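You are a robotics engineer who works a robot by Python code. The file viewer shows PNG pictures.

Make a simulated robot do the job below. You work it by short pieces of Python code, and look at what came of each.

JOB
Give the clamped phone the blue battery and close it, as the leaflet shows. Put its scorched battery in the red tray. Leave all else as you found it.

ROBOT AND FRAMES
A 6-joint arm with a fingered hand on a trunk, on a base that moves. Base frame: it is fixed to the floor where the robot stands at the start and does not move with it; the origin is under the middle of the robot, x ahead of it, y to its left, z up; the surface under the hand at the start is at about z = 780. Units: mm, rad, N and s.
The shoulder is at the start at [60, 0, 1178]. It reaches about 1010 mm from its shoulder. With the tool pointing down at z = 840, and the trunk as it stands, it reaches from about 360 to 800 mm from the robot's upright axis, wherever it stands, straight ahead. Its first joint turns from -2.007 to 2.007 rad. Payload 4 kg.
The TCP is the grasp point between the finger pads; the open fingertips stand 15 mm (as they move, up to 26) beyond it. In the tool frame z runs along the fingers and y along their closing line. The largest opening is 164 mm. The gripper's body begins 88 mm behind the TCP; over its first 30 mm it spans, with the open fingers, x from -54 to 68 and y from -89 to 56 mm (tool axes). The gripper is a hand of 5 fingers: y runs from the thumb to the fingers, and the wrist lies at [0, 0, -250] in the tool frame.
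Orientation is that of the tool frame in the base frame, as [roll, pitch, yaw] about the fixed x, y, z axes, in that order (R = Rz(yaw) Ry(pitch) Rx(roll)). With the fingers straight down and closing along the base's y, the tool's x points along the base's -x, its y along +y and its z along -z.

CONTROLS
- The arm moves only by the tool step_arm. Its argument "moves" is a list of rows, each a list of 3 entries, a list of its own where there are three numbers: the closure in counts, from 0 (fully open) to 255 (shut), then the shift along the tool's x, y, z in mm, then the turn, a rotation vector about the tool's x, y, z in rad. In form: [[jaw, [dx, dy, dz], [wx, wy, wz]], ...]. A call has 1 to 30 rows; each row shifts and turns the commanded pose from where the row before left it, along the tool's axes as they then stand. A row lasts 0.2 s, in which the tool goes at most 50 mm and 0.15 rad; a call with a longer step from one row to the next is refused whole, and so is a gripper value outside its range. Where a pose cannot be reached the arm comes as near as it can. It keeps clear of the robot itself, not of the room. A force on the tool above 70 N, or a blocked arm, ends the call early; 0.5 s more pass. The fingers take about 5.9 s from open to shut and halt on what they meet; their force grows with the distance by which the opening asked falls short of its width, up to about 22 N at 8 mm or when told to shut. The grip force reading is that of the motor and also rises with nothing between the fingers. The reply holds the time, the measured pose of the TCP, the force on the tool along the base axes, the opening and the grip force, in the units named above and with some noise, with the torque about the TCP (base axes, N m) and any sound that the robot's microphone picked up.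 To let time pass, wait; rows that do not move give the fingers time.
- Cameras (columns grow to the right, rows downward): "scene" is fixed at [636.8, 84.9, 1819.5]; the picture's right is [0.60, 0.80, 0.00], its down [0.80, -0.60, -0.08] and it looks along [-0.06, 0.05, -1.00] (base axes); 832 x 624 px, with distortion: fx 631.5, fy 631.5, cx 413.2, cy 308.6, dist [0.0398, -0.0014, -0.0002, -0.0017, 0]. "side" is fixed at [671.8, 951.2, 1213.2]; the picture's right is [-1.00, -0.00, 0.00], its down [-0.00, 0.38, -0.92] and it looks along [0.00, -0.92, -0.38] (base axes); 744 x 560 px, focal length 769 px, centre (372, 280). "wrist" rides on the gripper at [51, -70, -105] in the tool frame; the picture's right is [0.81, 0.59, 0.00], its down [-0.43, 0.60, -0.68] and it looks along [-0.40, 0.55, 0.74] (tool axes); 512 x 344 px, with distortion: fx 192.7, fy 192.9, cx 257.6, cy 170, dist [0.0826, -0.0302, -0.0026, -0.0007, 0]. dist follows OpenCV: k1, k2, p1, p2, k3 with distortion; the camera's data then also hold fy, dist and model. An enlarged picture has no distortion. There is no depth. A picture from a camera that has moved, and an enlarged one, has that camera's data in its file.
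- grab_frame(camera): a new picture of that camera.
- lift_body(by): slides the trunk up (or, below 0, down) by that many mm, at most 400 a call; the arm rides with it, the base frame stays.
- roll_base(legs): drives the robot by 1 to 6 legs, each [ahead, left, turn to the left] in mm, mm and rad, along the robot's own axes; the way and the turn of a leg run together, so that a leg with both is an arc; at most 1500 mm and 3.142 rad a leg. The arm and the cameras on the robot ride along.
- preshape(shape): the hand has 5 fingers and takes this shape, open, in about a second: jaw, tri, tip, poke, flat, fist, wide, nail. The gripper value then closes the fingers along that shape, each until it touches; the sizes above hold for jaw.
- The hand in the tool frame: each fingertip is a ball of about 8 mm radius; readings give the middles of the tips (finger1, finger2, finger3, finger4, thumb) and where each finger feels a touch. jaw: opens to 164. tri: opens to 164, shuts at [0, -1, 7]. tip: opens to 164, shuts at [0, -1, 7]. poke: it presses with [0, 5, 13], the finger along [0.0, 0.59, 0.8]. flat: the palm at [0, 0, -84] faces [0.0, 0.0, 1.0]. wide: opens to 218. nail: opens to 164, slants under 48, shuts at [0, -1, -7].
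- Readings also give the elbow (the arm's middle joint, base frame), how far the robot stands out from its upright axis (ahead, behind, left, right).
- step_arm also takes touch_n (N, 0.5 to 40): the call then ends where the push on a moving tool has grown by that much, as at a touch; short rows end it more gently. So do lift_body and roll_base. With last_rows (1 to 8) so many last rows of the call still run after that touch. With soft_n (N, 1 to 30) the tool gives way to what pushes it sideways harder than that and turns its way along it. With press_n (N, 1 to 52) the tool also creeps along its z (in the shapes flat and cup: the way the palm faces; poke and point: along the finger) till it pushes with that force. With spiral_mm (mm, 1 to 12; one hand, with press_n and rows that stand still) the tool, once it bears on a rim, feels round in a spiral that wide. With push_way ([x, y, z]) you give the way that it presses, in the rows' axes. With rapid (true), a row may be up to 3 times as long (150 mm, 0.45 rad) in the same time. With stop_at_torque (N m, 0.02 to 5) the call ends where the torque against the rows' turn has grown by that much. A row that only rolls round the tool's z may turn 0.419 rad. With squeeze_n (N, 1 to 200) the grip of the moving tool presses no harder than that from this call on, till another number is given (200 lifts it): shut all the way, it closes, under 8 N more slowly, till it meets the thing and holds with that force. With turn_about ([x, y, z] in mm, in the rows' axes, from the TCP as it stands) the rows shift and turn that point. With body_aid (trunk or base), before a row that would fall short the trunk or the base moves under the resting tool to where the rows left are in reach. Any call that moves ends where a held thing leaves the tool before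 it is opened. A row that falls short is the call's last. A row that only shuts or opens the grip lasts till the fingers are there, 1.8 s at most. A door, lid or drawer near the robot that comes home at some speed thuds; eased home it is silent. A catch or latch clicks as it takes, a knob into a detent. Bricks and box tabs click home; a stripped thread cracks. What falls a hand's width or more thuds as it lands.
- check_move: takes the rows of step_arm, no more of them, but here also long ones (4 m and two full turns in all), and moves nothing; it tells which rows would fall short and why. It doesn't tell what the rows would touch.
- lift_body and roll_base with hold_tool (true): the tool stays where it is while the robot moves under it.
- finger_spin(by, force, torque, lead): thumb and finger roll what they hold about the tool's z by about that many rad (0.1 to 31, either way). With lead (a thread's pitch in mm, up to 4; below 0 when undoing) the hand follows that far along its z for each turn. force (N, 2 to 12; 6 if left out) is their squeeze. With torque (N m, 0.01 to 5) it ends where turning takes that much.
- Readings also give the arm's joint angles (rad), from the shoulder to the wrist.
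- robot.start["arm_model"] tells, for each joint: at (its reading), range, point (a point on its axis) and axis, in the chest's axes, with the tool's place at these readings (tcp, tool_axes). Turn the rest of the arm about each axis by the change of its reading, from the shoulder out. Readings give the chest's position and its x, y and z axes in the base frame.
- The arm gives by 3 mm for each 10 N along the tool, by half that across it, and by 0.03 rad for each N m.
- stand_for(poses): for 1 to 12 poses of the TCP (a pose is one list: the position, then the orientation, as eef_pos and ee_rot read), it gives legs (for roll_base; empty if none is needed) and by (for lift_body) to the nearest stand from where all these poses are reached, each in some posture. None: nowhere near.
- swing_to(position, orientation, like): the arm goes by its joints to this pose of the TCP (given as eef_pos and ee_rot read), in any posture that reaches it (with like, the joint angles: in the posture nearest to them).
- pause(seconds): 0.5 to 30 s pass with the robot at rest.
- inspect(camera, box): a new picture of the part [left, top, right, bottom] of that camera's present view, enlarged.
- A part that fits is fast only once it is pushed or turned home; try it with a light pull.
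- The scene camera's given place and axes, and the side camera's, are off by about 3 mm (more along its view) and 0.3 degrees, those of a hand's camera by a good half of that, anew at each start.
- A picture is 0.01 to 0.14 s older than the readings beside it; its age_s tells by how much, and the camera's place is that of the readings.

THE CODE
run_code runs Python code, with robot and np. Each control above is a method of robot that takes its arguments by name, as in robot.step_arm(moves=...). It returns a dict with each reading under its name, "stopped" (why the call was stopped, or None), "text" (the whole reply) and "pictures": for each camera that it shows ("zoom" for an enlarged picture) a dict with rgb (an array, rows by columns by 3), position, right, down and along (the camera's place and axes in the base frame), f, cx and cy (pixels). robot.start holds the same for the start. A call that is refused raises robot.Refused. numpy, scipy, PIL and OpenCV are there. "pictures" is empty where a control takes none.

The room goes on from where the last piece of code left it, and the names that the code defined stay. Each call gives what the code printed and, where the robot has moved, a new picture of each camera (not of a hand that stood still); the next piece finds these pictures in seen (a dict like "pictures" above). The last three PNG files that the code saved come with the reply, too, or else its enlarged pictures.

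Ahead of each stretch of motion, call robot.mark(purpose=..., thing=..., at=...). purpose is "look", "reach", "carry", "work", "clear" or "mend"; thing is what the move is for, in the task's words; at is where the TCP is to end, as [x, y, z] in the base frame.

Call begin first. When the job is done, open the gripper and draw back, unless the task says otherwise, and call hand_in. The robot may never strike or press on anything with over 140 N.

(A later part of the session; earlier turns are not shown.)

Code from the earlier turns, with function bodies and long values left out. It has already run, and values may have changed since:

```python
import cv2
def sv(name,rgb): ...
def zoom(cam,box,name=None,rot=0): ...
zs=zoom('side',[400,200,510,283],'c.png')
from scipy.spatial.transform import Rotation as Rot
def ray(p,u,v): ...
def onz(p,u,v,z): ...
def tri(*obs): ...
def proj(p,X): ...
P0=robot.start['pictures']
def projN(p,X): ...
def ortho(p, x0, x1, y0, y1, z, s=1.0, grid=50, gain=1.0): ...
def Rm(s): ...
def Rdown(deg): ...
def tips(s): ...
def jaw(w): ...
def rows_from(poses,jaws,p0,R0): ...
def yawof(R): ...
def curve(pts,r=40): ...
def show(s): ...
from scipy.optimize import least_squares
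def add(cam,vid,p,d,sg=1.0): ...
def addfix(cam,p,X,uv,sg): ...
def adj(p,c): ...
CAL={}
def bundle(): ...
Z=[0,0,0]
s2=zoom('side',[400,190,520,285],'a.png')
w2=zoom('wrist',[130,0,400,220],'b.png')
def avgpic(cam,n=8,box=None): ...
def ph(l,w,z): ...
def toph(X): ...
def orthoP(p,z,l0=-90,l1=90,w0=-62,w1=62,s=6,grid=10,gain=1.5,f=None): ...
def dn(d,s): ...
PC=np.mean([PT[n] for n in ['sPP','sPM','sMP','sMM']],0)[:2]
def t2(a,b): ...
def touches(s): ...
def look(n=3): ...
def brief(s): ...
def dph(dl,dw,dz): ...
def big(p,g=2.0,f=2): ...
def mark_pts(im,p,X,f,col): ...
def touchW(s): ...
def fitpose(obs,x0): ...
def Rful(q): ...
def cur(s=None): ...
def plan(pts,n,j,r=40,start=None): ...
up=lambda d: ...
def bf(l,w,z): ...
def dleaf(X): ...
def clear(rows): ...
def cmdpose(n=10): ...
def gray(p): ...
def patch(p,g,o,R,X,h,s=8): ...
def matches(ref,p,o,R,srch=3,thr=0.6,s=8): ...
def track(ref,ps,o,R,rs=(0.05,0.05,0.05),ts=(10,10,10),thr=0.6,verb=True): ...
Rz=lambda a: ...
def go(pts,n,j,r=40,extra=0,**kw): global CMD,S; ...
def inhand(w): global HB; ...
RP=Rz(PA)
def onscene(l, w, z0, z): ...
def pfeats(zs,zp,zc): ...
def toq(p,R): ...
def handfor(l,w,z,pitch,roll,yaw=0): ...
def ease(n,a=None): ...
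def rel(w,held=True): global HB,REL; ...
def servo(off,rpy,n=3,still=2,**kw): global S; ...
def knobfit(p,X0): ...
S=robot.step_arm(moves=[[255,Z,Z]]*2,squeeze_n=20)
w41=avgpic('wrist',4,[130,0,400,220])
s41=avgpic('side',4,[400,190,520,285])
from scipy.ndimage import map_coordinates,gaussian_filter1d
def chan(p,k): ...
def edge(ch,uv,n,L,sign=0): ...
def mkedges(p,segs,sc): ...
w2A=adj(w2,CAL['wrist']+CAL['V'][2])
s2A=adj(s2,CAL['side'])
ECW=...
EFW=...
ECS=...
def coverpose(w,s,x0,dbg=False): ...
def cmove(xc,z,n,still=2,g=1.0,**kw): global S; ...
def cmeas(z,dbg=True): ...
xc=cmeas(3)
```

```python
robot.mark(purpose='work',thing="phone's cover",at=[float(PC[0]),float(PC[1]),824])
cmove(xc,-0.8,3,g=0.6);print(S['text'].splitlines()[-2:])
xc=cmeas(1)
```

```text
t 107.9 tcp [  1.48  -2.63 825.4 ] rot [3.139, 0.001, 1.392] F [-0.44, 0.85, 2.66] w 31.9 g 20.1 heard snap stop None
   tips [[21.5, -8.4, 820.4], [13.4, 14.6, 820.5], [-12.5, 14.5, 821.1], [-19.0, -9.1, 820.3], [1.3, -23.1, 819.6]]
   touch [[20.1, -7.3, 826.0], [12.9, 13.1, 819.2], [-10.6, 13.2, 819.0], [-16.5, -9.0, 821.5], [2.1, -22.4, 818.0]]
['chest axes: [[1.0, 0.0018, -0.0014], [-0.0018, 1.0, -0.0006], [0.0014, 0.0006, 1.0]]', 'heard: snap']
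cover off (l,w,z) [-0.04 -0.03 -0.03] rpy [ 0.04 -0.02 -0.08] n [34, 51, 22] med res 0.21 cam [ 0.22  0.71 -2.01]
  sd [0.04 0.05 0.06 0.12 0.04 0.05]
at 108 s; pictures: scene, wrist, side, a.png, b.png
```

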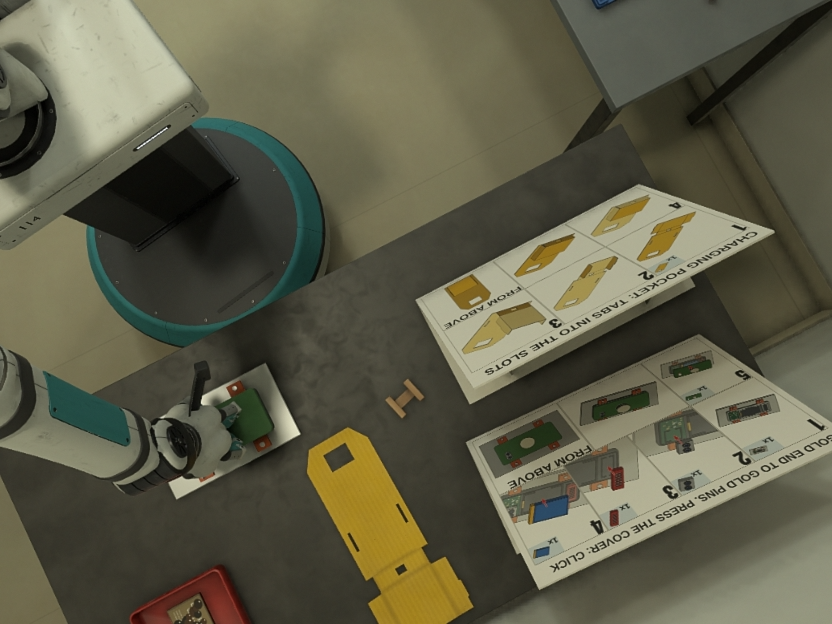

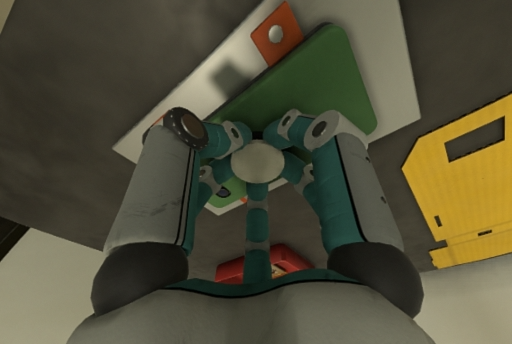

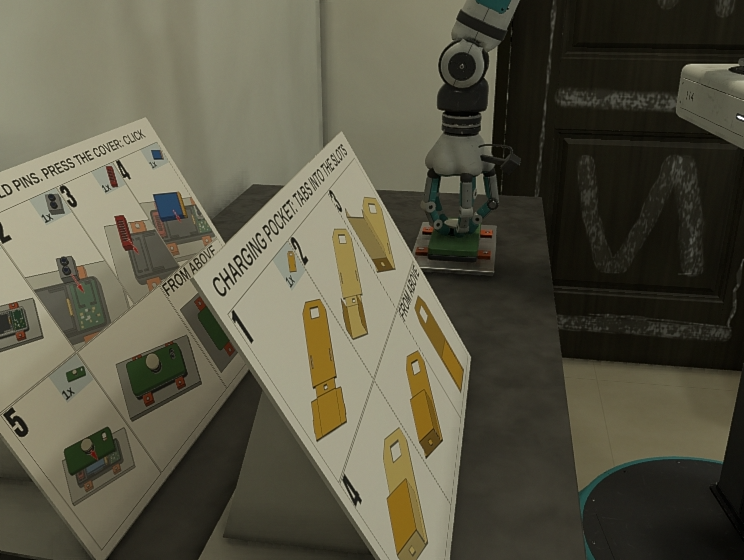

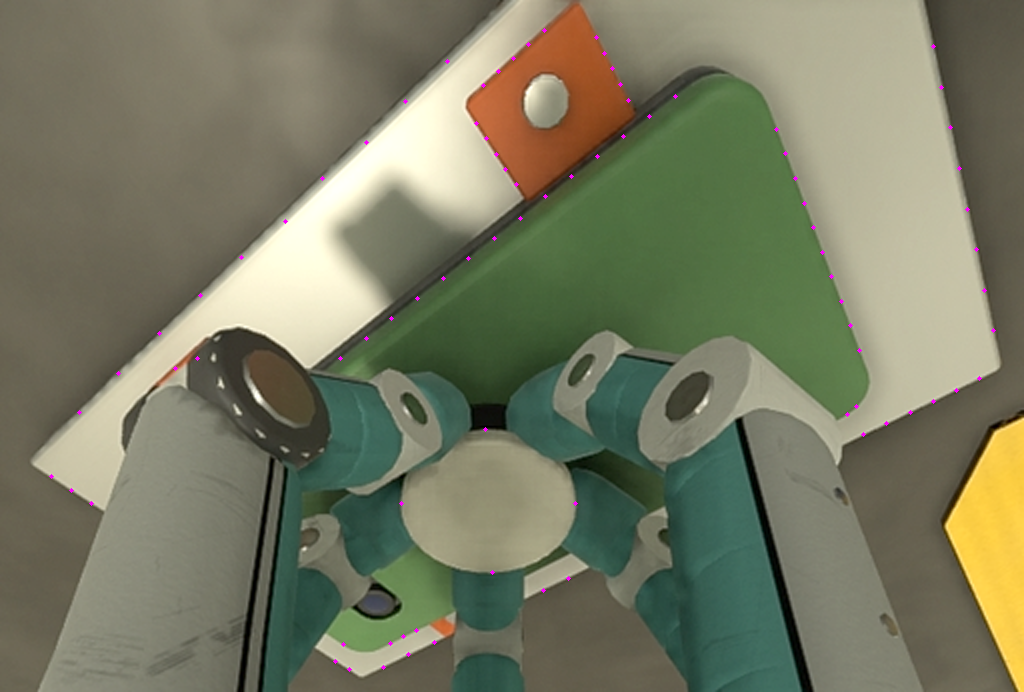

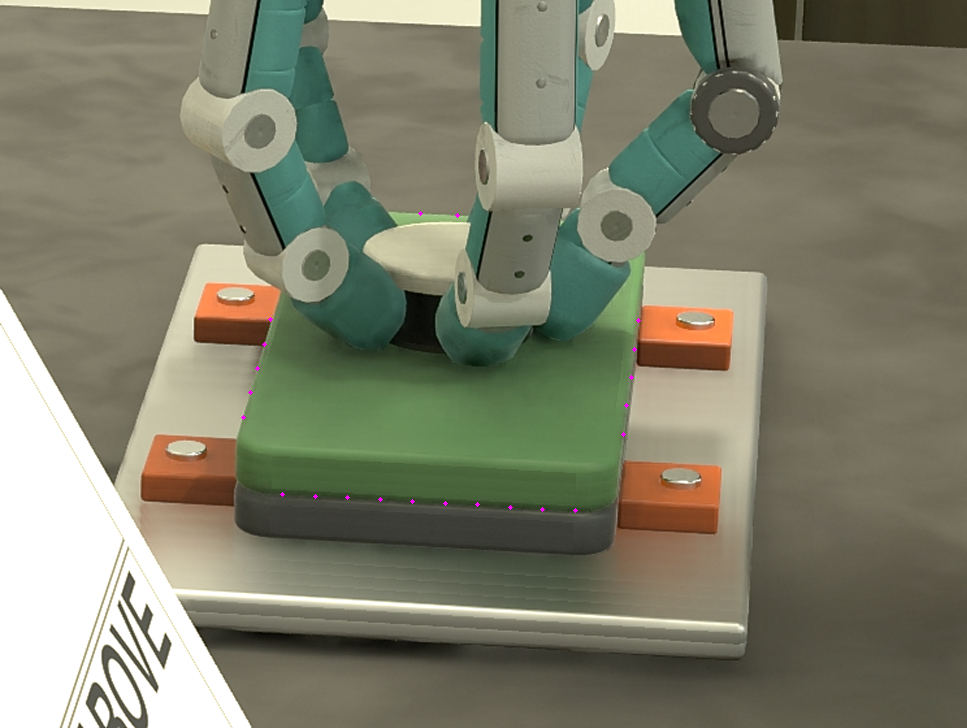

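```python
S=robot.step_arm(moves=[[255,[0,0,1.3],Z]]*2+[[255,Z,Z]]*2);brief(S)
S=robot.step_arm(moves=[[255,[0,0,-1.8],Z]]*2+[[255,Z,Z]]*3);brief(S)
for i in range(4):
    if S['mean force'][2]<-2.0 or S.get('heard'): break
    S=robot.step_arm(moves=[[255,[0,0,-0.6],Z]]+[[255,Z,Z]]*3);brief(S)
xc=cmeas(0)
```

```text
t 108.8 tcp [  1.48  -2.63 825.4 ] rot [3.139, 0.001, 1.392] F [-1.89, 1.58, 8.19] w 31.9 g 20.0 heard None stop None
   tips [[21.5, -8.4, 820.4], [13.4, 14.6, 820.5], [-12.5, 14.5, 821.1], [-19.0, -9.1, 820.3], [1.3, -23.1, 819.6]]
   touch [[20.0, -7.5, 825.5], [13.6, 12.9, 819.5], [-11.2, 12.8, 819.6], [-16.1, -8.6, 821.1], [1.6, -22.4, 817.9]]
t 109.9 tcp [  1.48  -2.63 825.5 ] rot [3.141, -0.001, 1.392] F [-0.88, 1.07, 0.06] w 32.0 g 20.2 heard None stop None
   tips [[21.5, -8.4, 820.5], [13.4, 14.5, 820.6], [-12.5, 14.5, 821.1], [-19.0, -9.1, 820.4], [1.3, -23.1, 819.8]]
   touch [[19.7, -6.9, 824.5], [13.6, 11.9, 819.2], [-10.6, 12.6, 819.5], [-16.5, -9.2, 821.3], [2.1, -22.6, 818.0]]
t 111.0 tcp [  1.48  -2.63 825.5 ] rot [3.141, -0.001, 1.392] F [-1.41, 1.6, -0.57] w 32.0 g 20.4 heard None stop None
   tips [[21.5, -8.4, 820.5], [13.4, 14.5, 820.6], [-12.5, 14.5, 821.1], [-19.0, -9.1, 820.4], [1.3, -23.1, 819.8]]
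   touch [[19.5, -7.6, 824.2], [13.0, 12.8, 819.4], [-10.5, 13.5, 818.8], [-16.2, -9.3, 821.2], [2.0, -22.9, 818.5]]
t 111.9 tcp [  1.48  -2.63 825.5 ] rot [3.139, -0.001, 1.392] F [-1.06, 1.9, -3.62] w 31.5 g 19.9 heard None stop None
   tips [[21.5, -8.4, 820.5], [13.4, 14.6, 820.7], [-12.5, 14.5, 821.1], [-19.0, -9.1, 820.4], [1.3, -23.1, 819.7]]
   touch [[19.0, -7.6, 824.8], [13.3, 12.1, 820.2], [-11.0, 12.6, 819.7], [-16.4, -8.5, 820.4], [1.4, -22.4, 818.8]]
cover off (l,w,z) [-0.05 -0.03 -0.01] rpy [ 0.02 -0.02 -0.06] n [34, 50, 22] med res 0.23 cam [ 0.16  0.72 -1.99]
  sd [0.04 0.05 0.06 0.11 0.04 0.05]
at 112 s; pictures: scene, wrist, side, a.png, b.png
```

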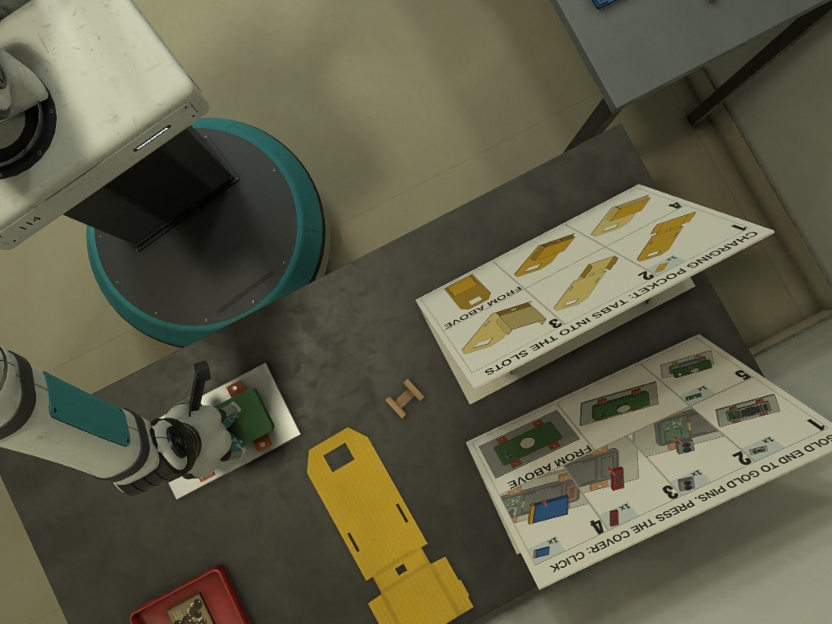

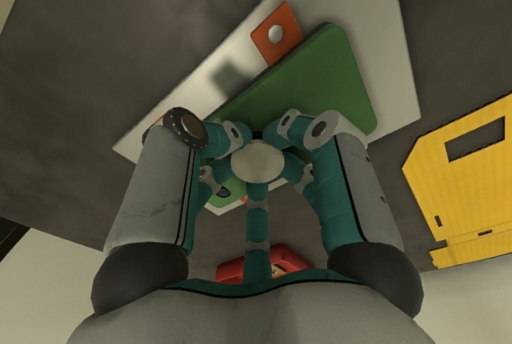

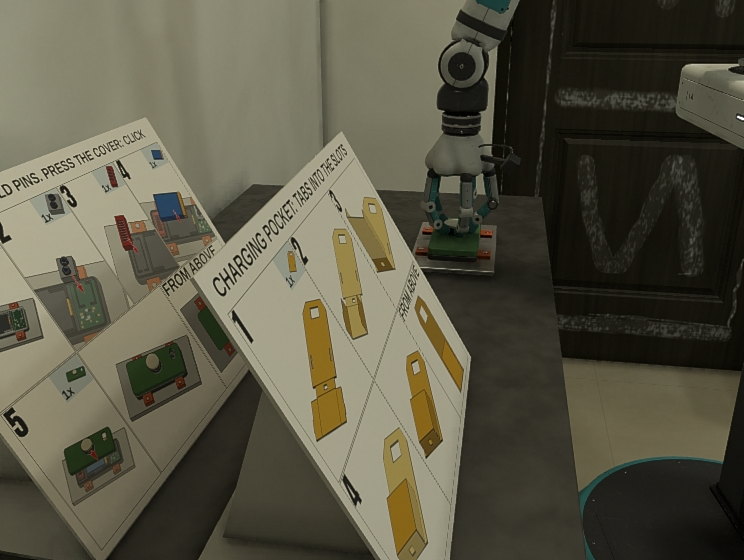

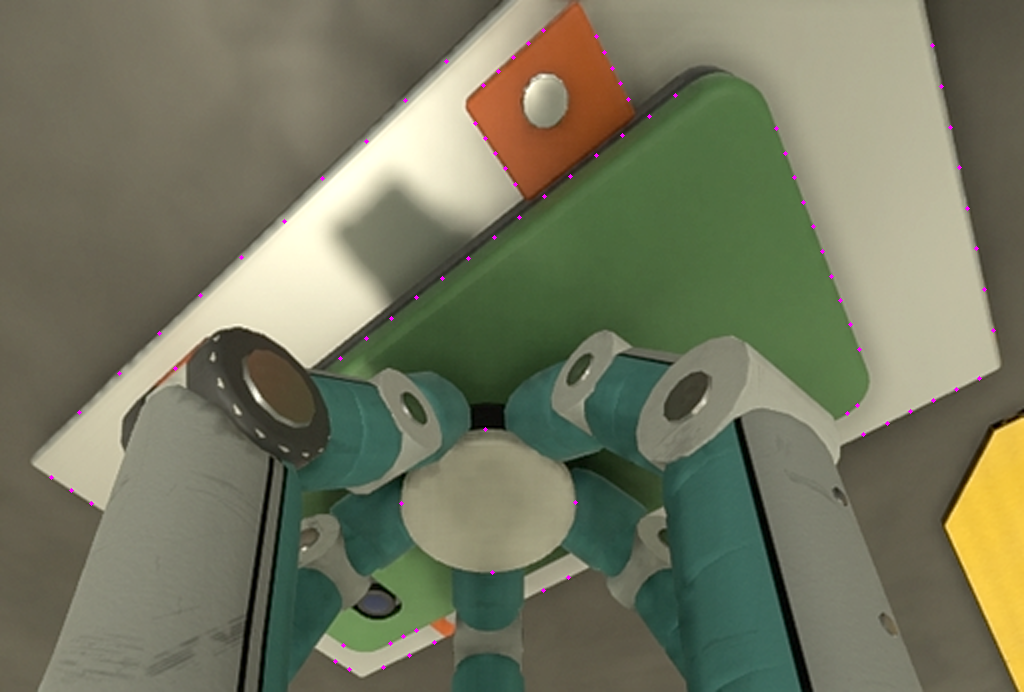

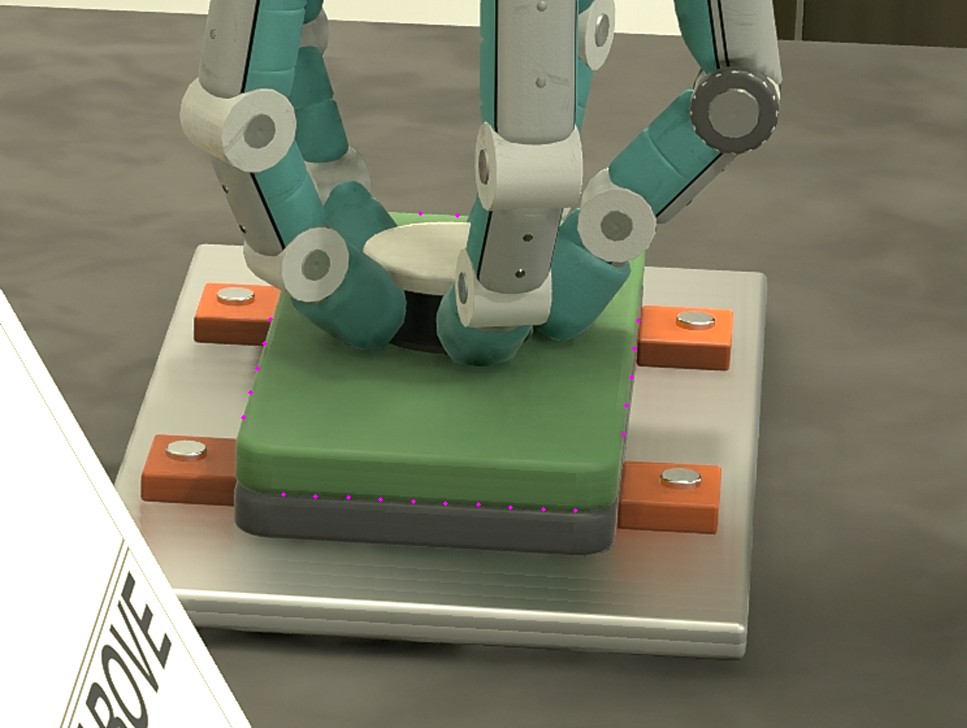

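```python
robot.mark(purpose='clear',thing="phone's cover",at=[500,-240,970])
S=robot.step_arm(moves=[[255,[0,0,0.6],Z],[jaw(58),Z,Z]]);brief(S)
if S['gripper_width']>50:
    c=cur();go([[c[0],c[1],890,80,0,0],[500,-240,970,80,0,0]],14,0,r=30)
f1=avgpic('scene',2,[120,350,340,515]);sv('a.png',big(f1,1.3,1.2))
f2=avgpic('side',2,[400,200,510,283]);sv('b.png',np.hstack([big(zs,1.5,1),big(f2,1.5,1)]))
f3=avgpic('scene',1);sv('c.png',np.hstack([P0['scene']['rgb'],f3['rgb']]))
```

```text
t 114.2 tcp [  1.76  -0.35 826.4 ] rot [3.134, 0.0, 1.391] F [0.0, -0.3, 5.1] w 58.6 g 0.0 heard None stop None
   tips [[38.8, -11.8, 819.4], [24.5, 30.6, 819.7], [-21.4, 30.4, 819.8], [-36.6, -14.3, 819.4], [2.5, -38.0, 819.0]]
   touch [[36.8, -12.4, 809.7], [24.7, 29.1, 810.1], None, [-35.0, -15.3, 810.4], None]
cmd [ 500. -240.  970.   80.    0.    0.] 
cur [ 501.   -240.1   969.5    80.16   -0.17    0.15]
t 117.3 tcp [-24.36 -38.7  969.5 ] rot [-3.139, -0.003, 1.399] F [0.0, 0.2, 0.8] w 164.0 g 0.1 heard None stop None
   tips [[62.4, -65.9, 964.5], [28.2, 35.4, 962.6], [-78.2, 34.1, 963.3], [-109.6, -67.4, 962.9], [-23.6, -128.6, 963.4]]
   touch []
at 117 s; pictures: scene, wrist, side, a.png, b.png, c.png
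```

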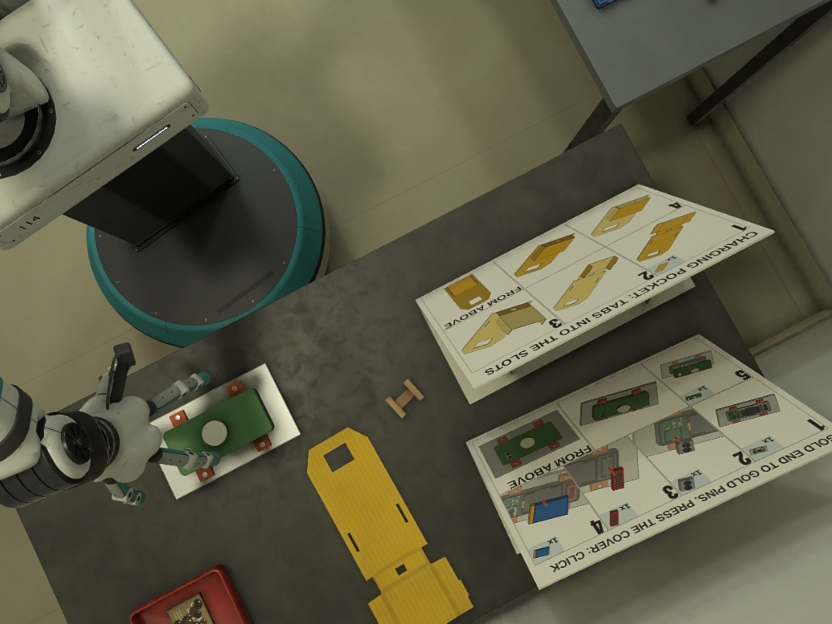

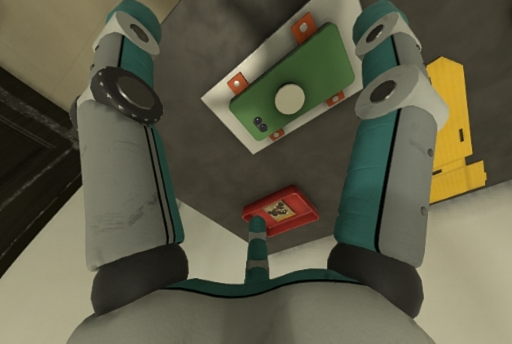

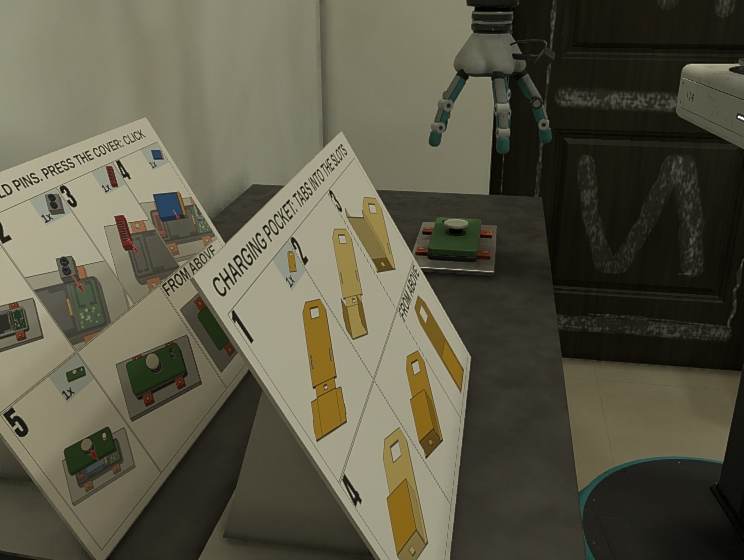

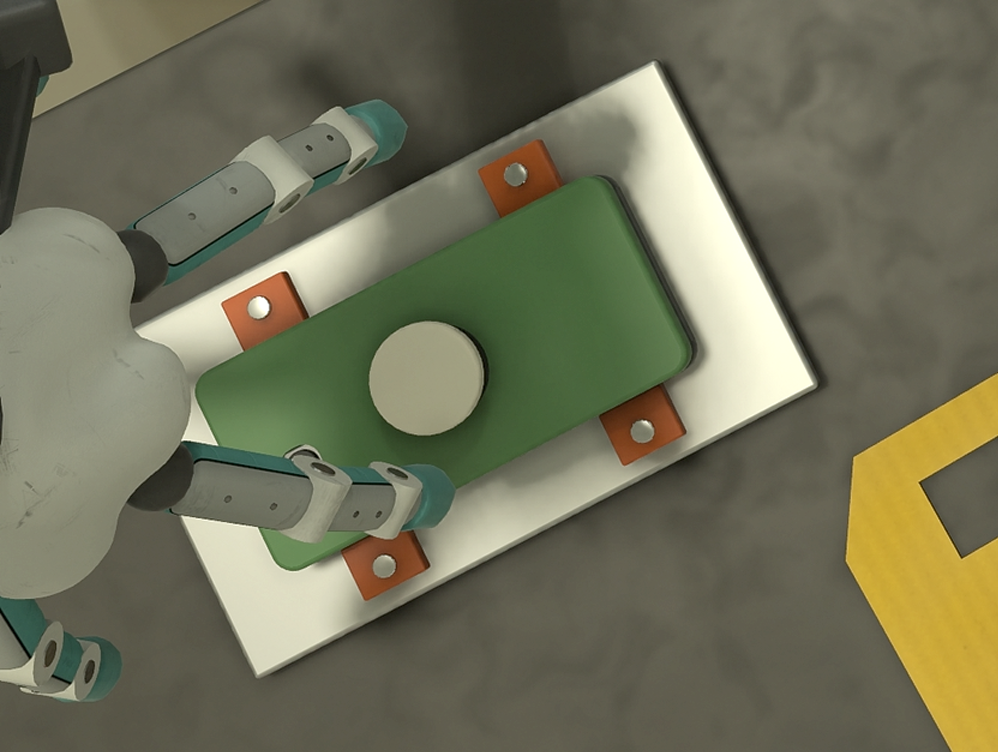

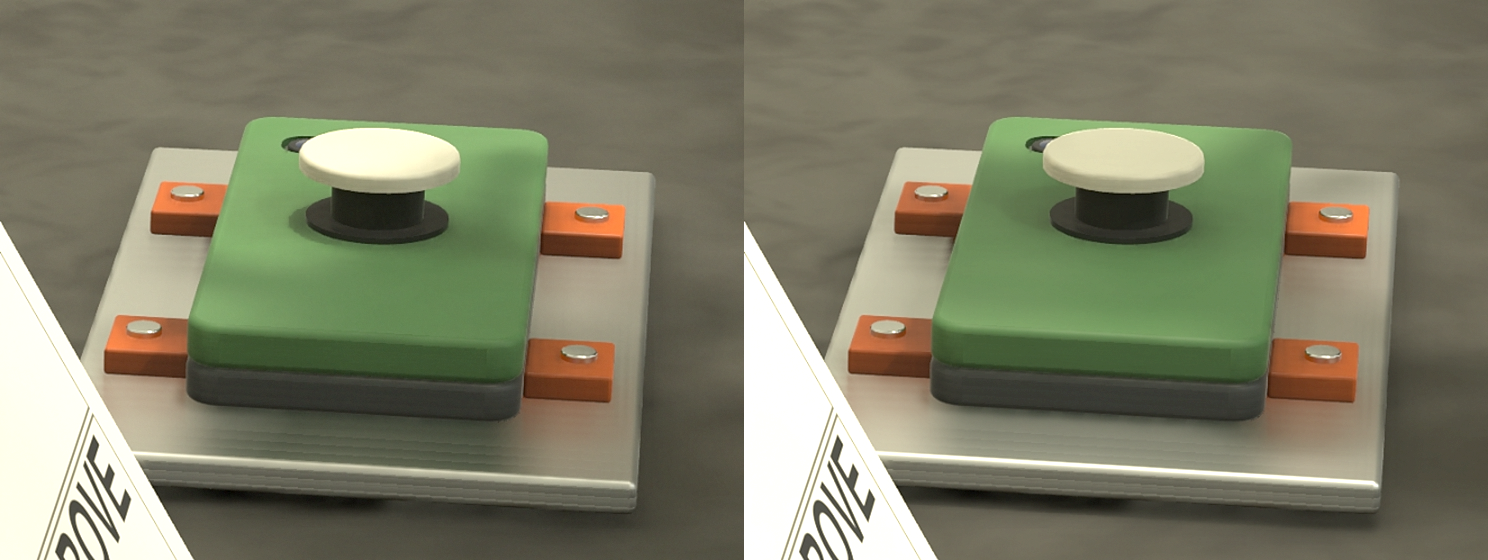

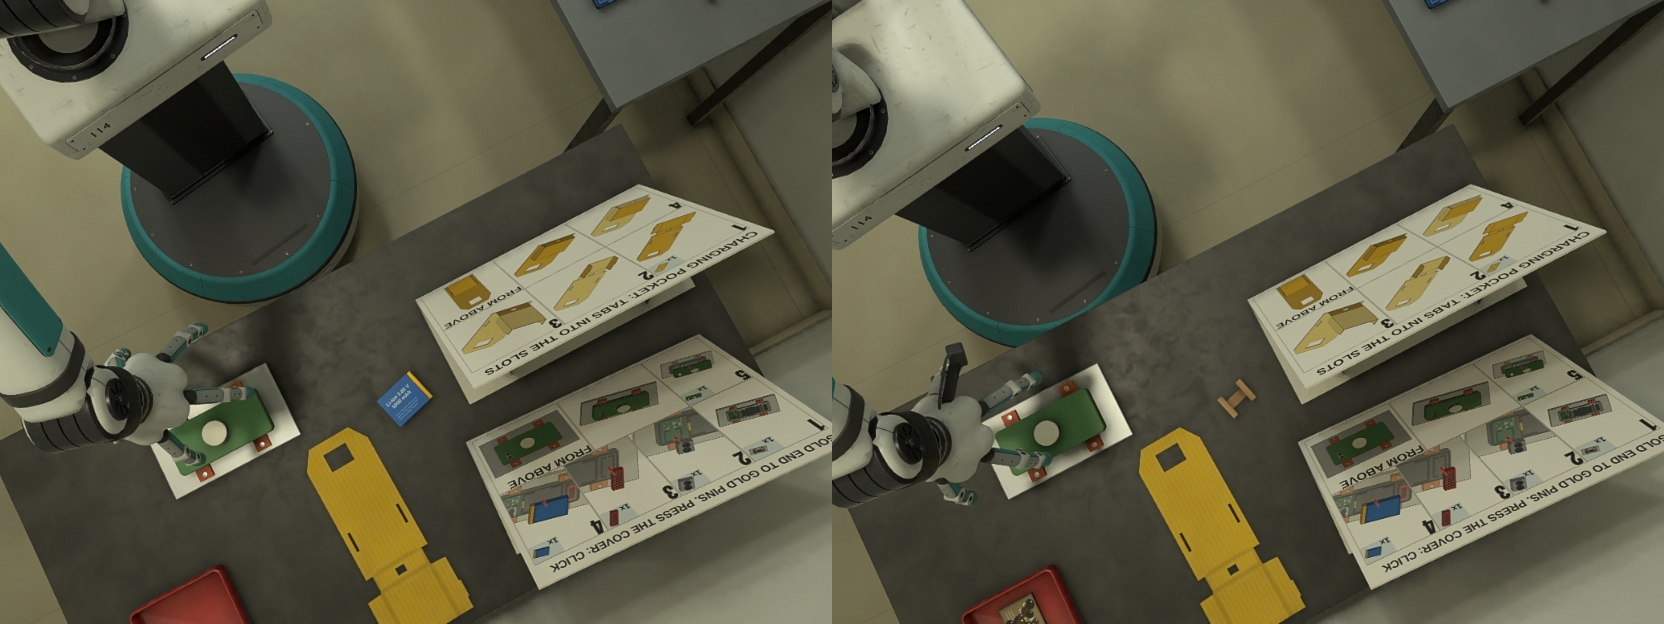

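Request:
hand_in()

```text
Handed in.
```

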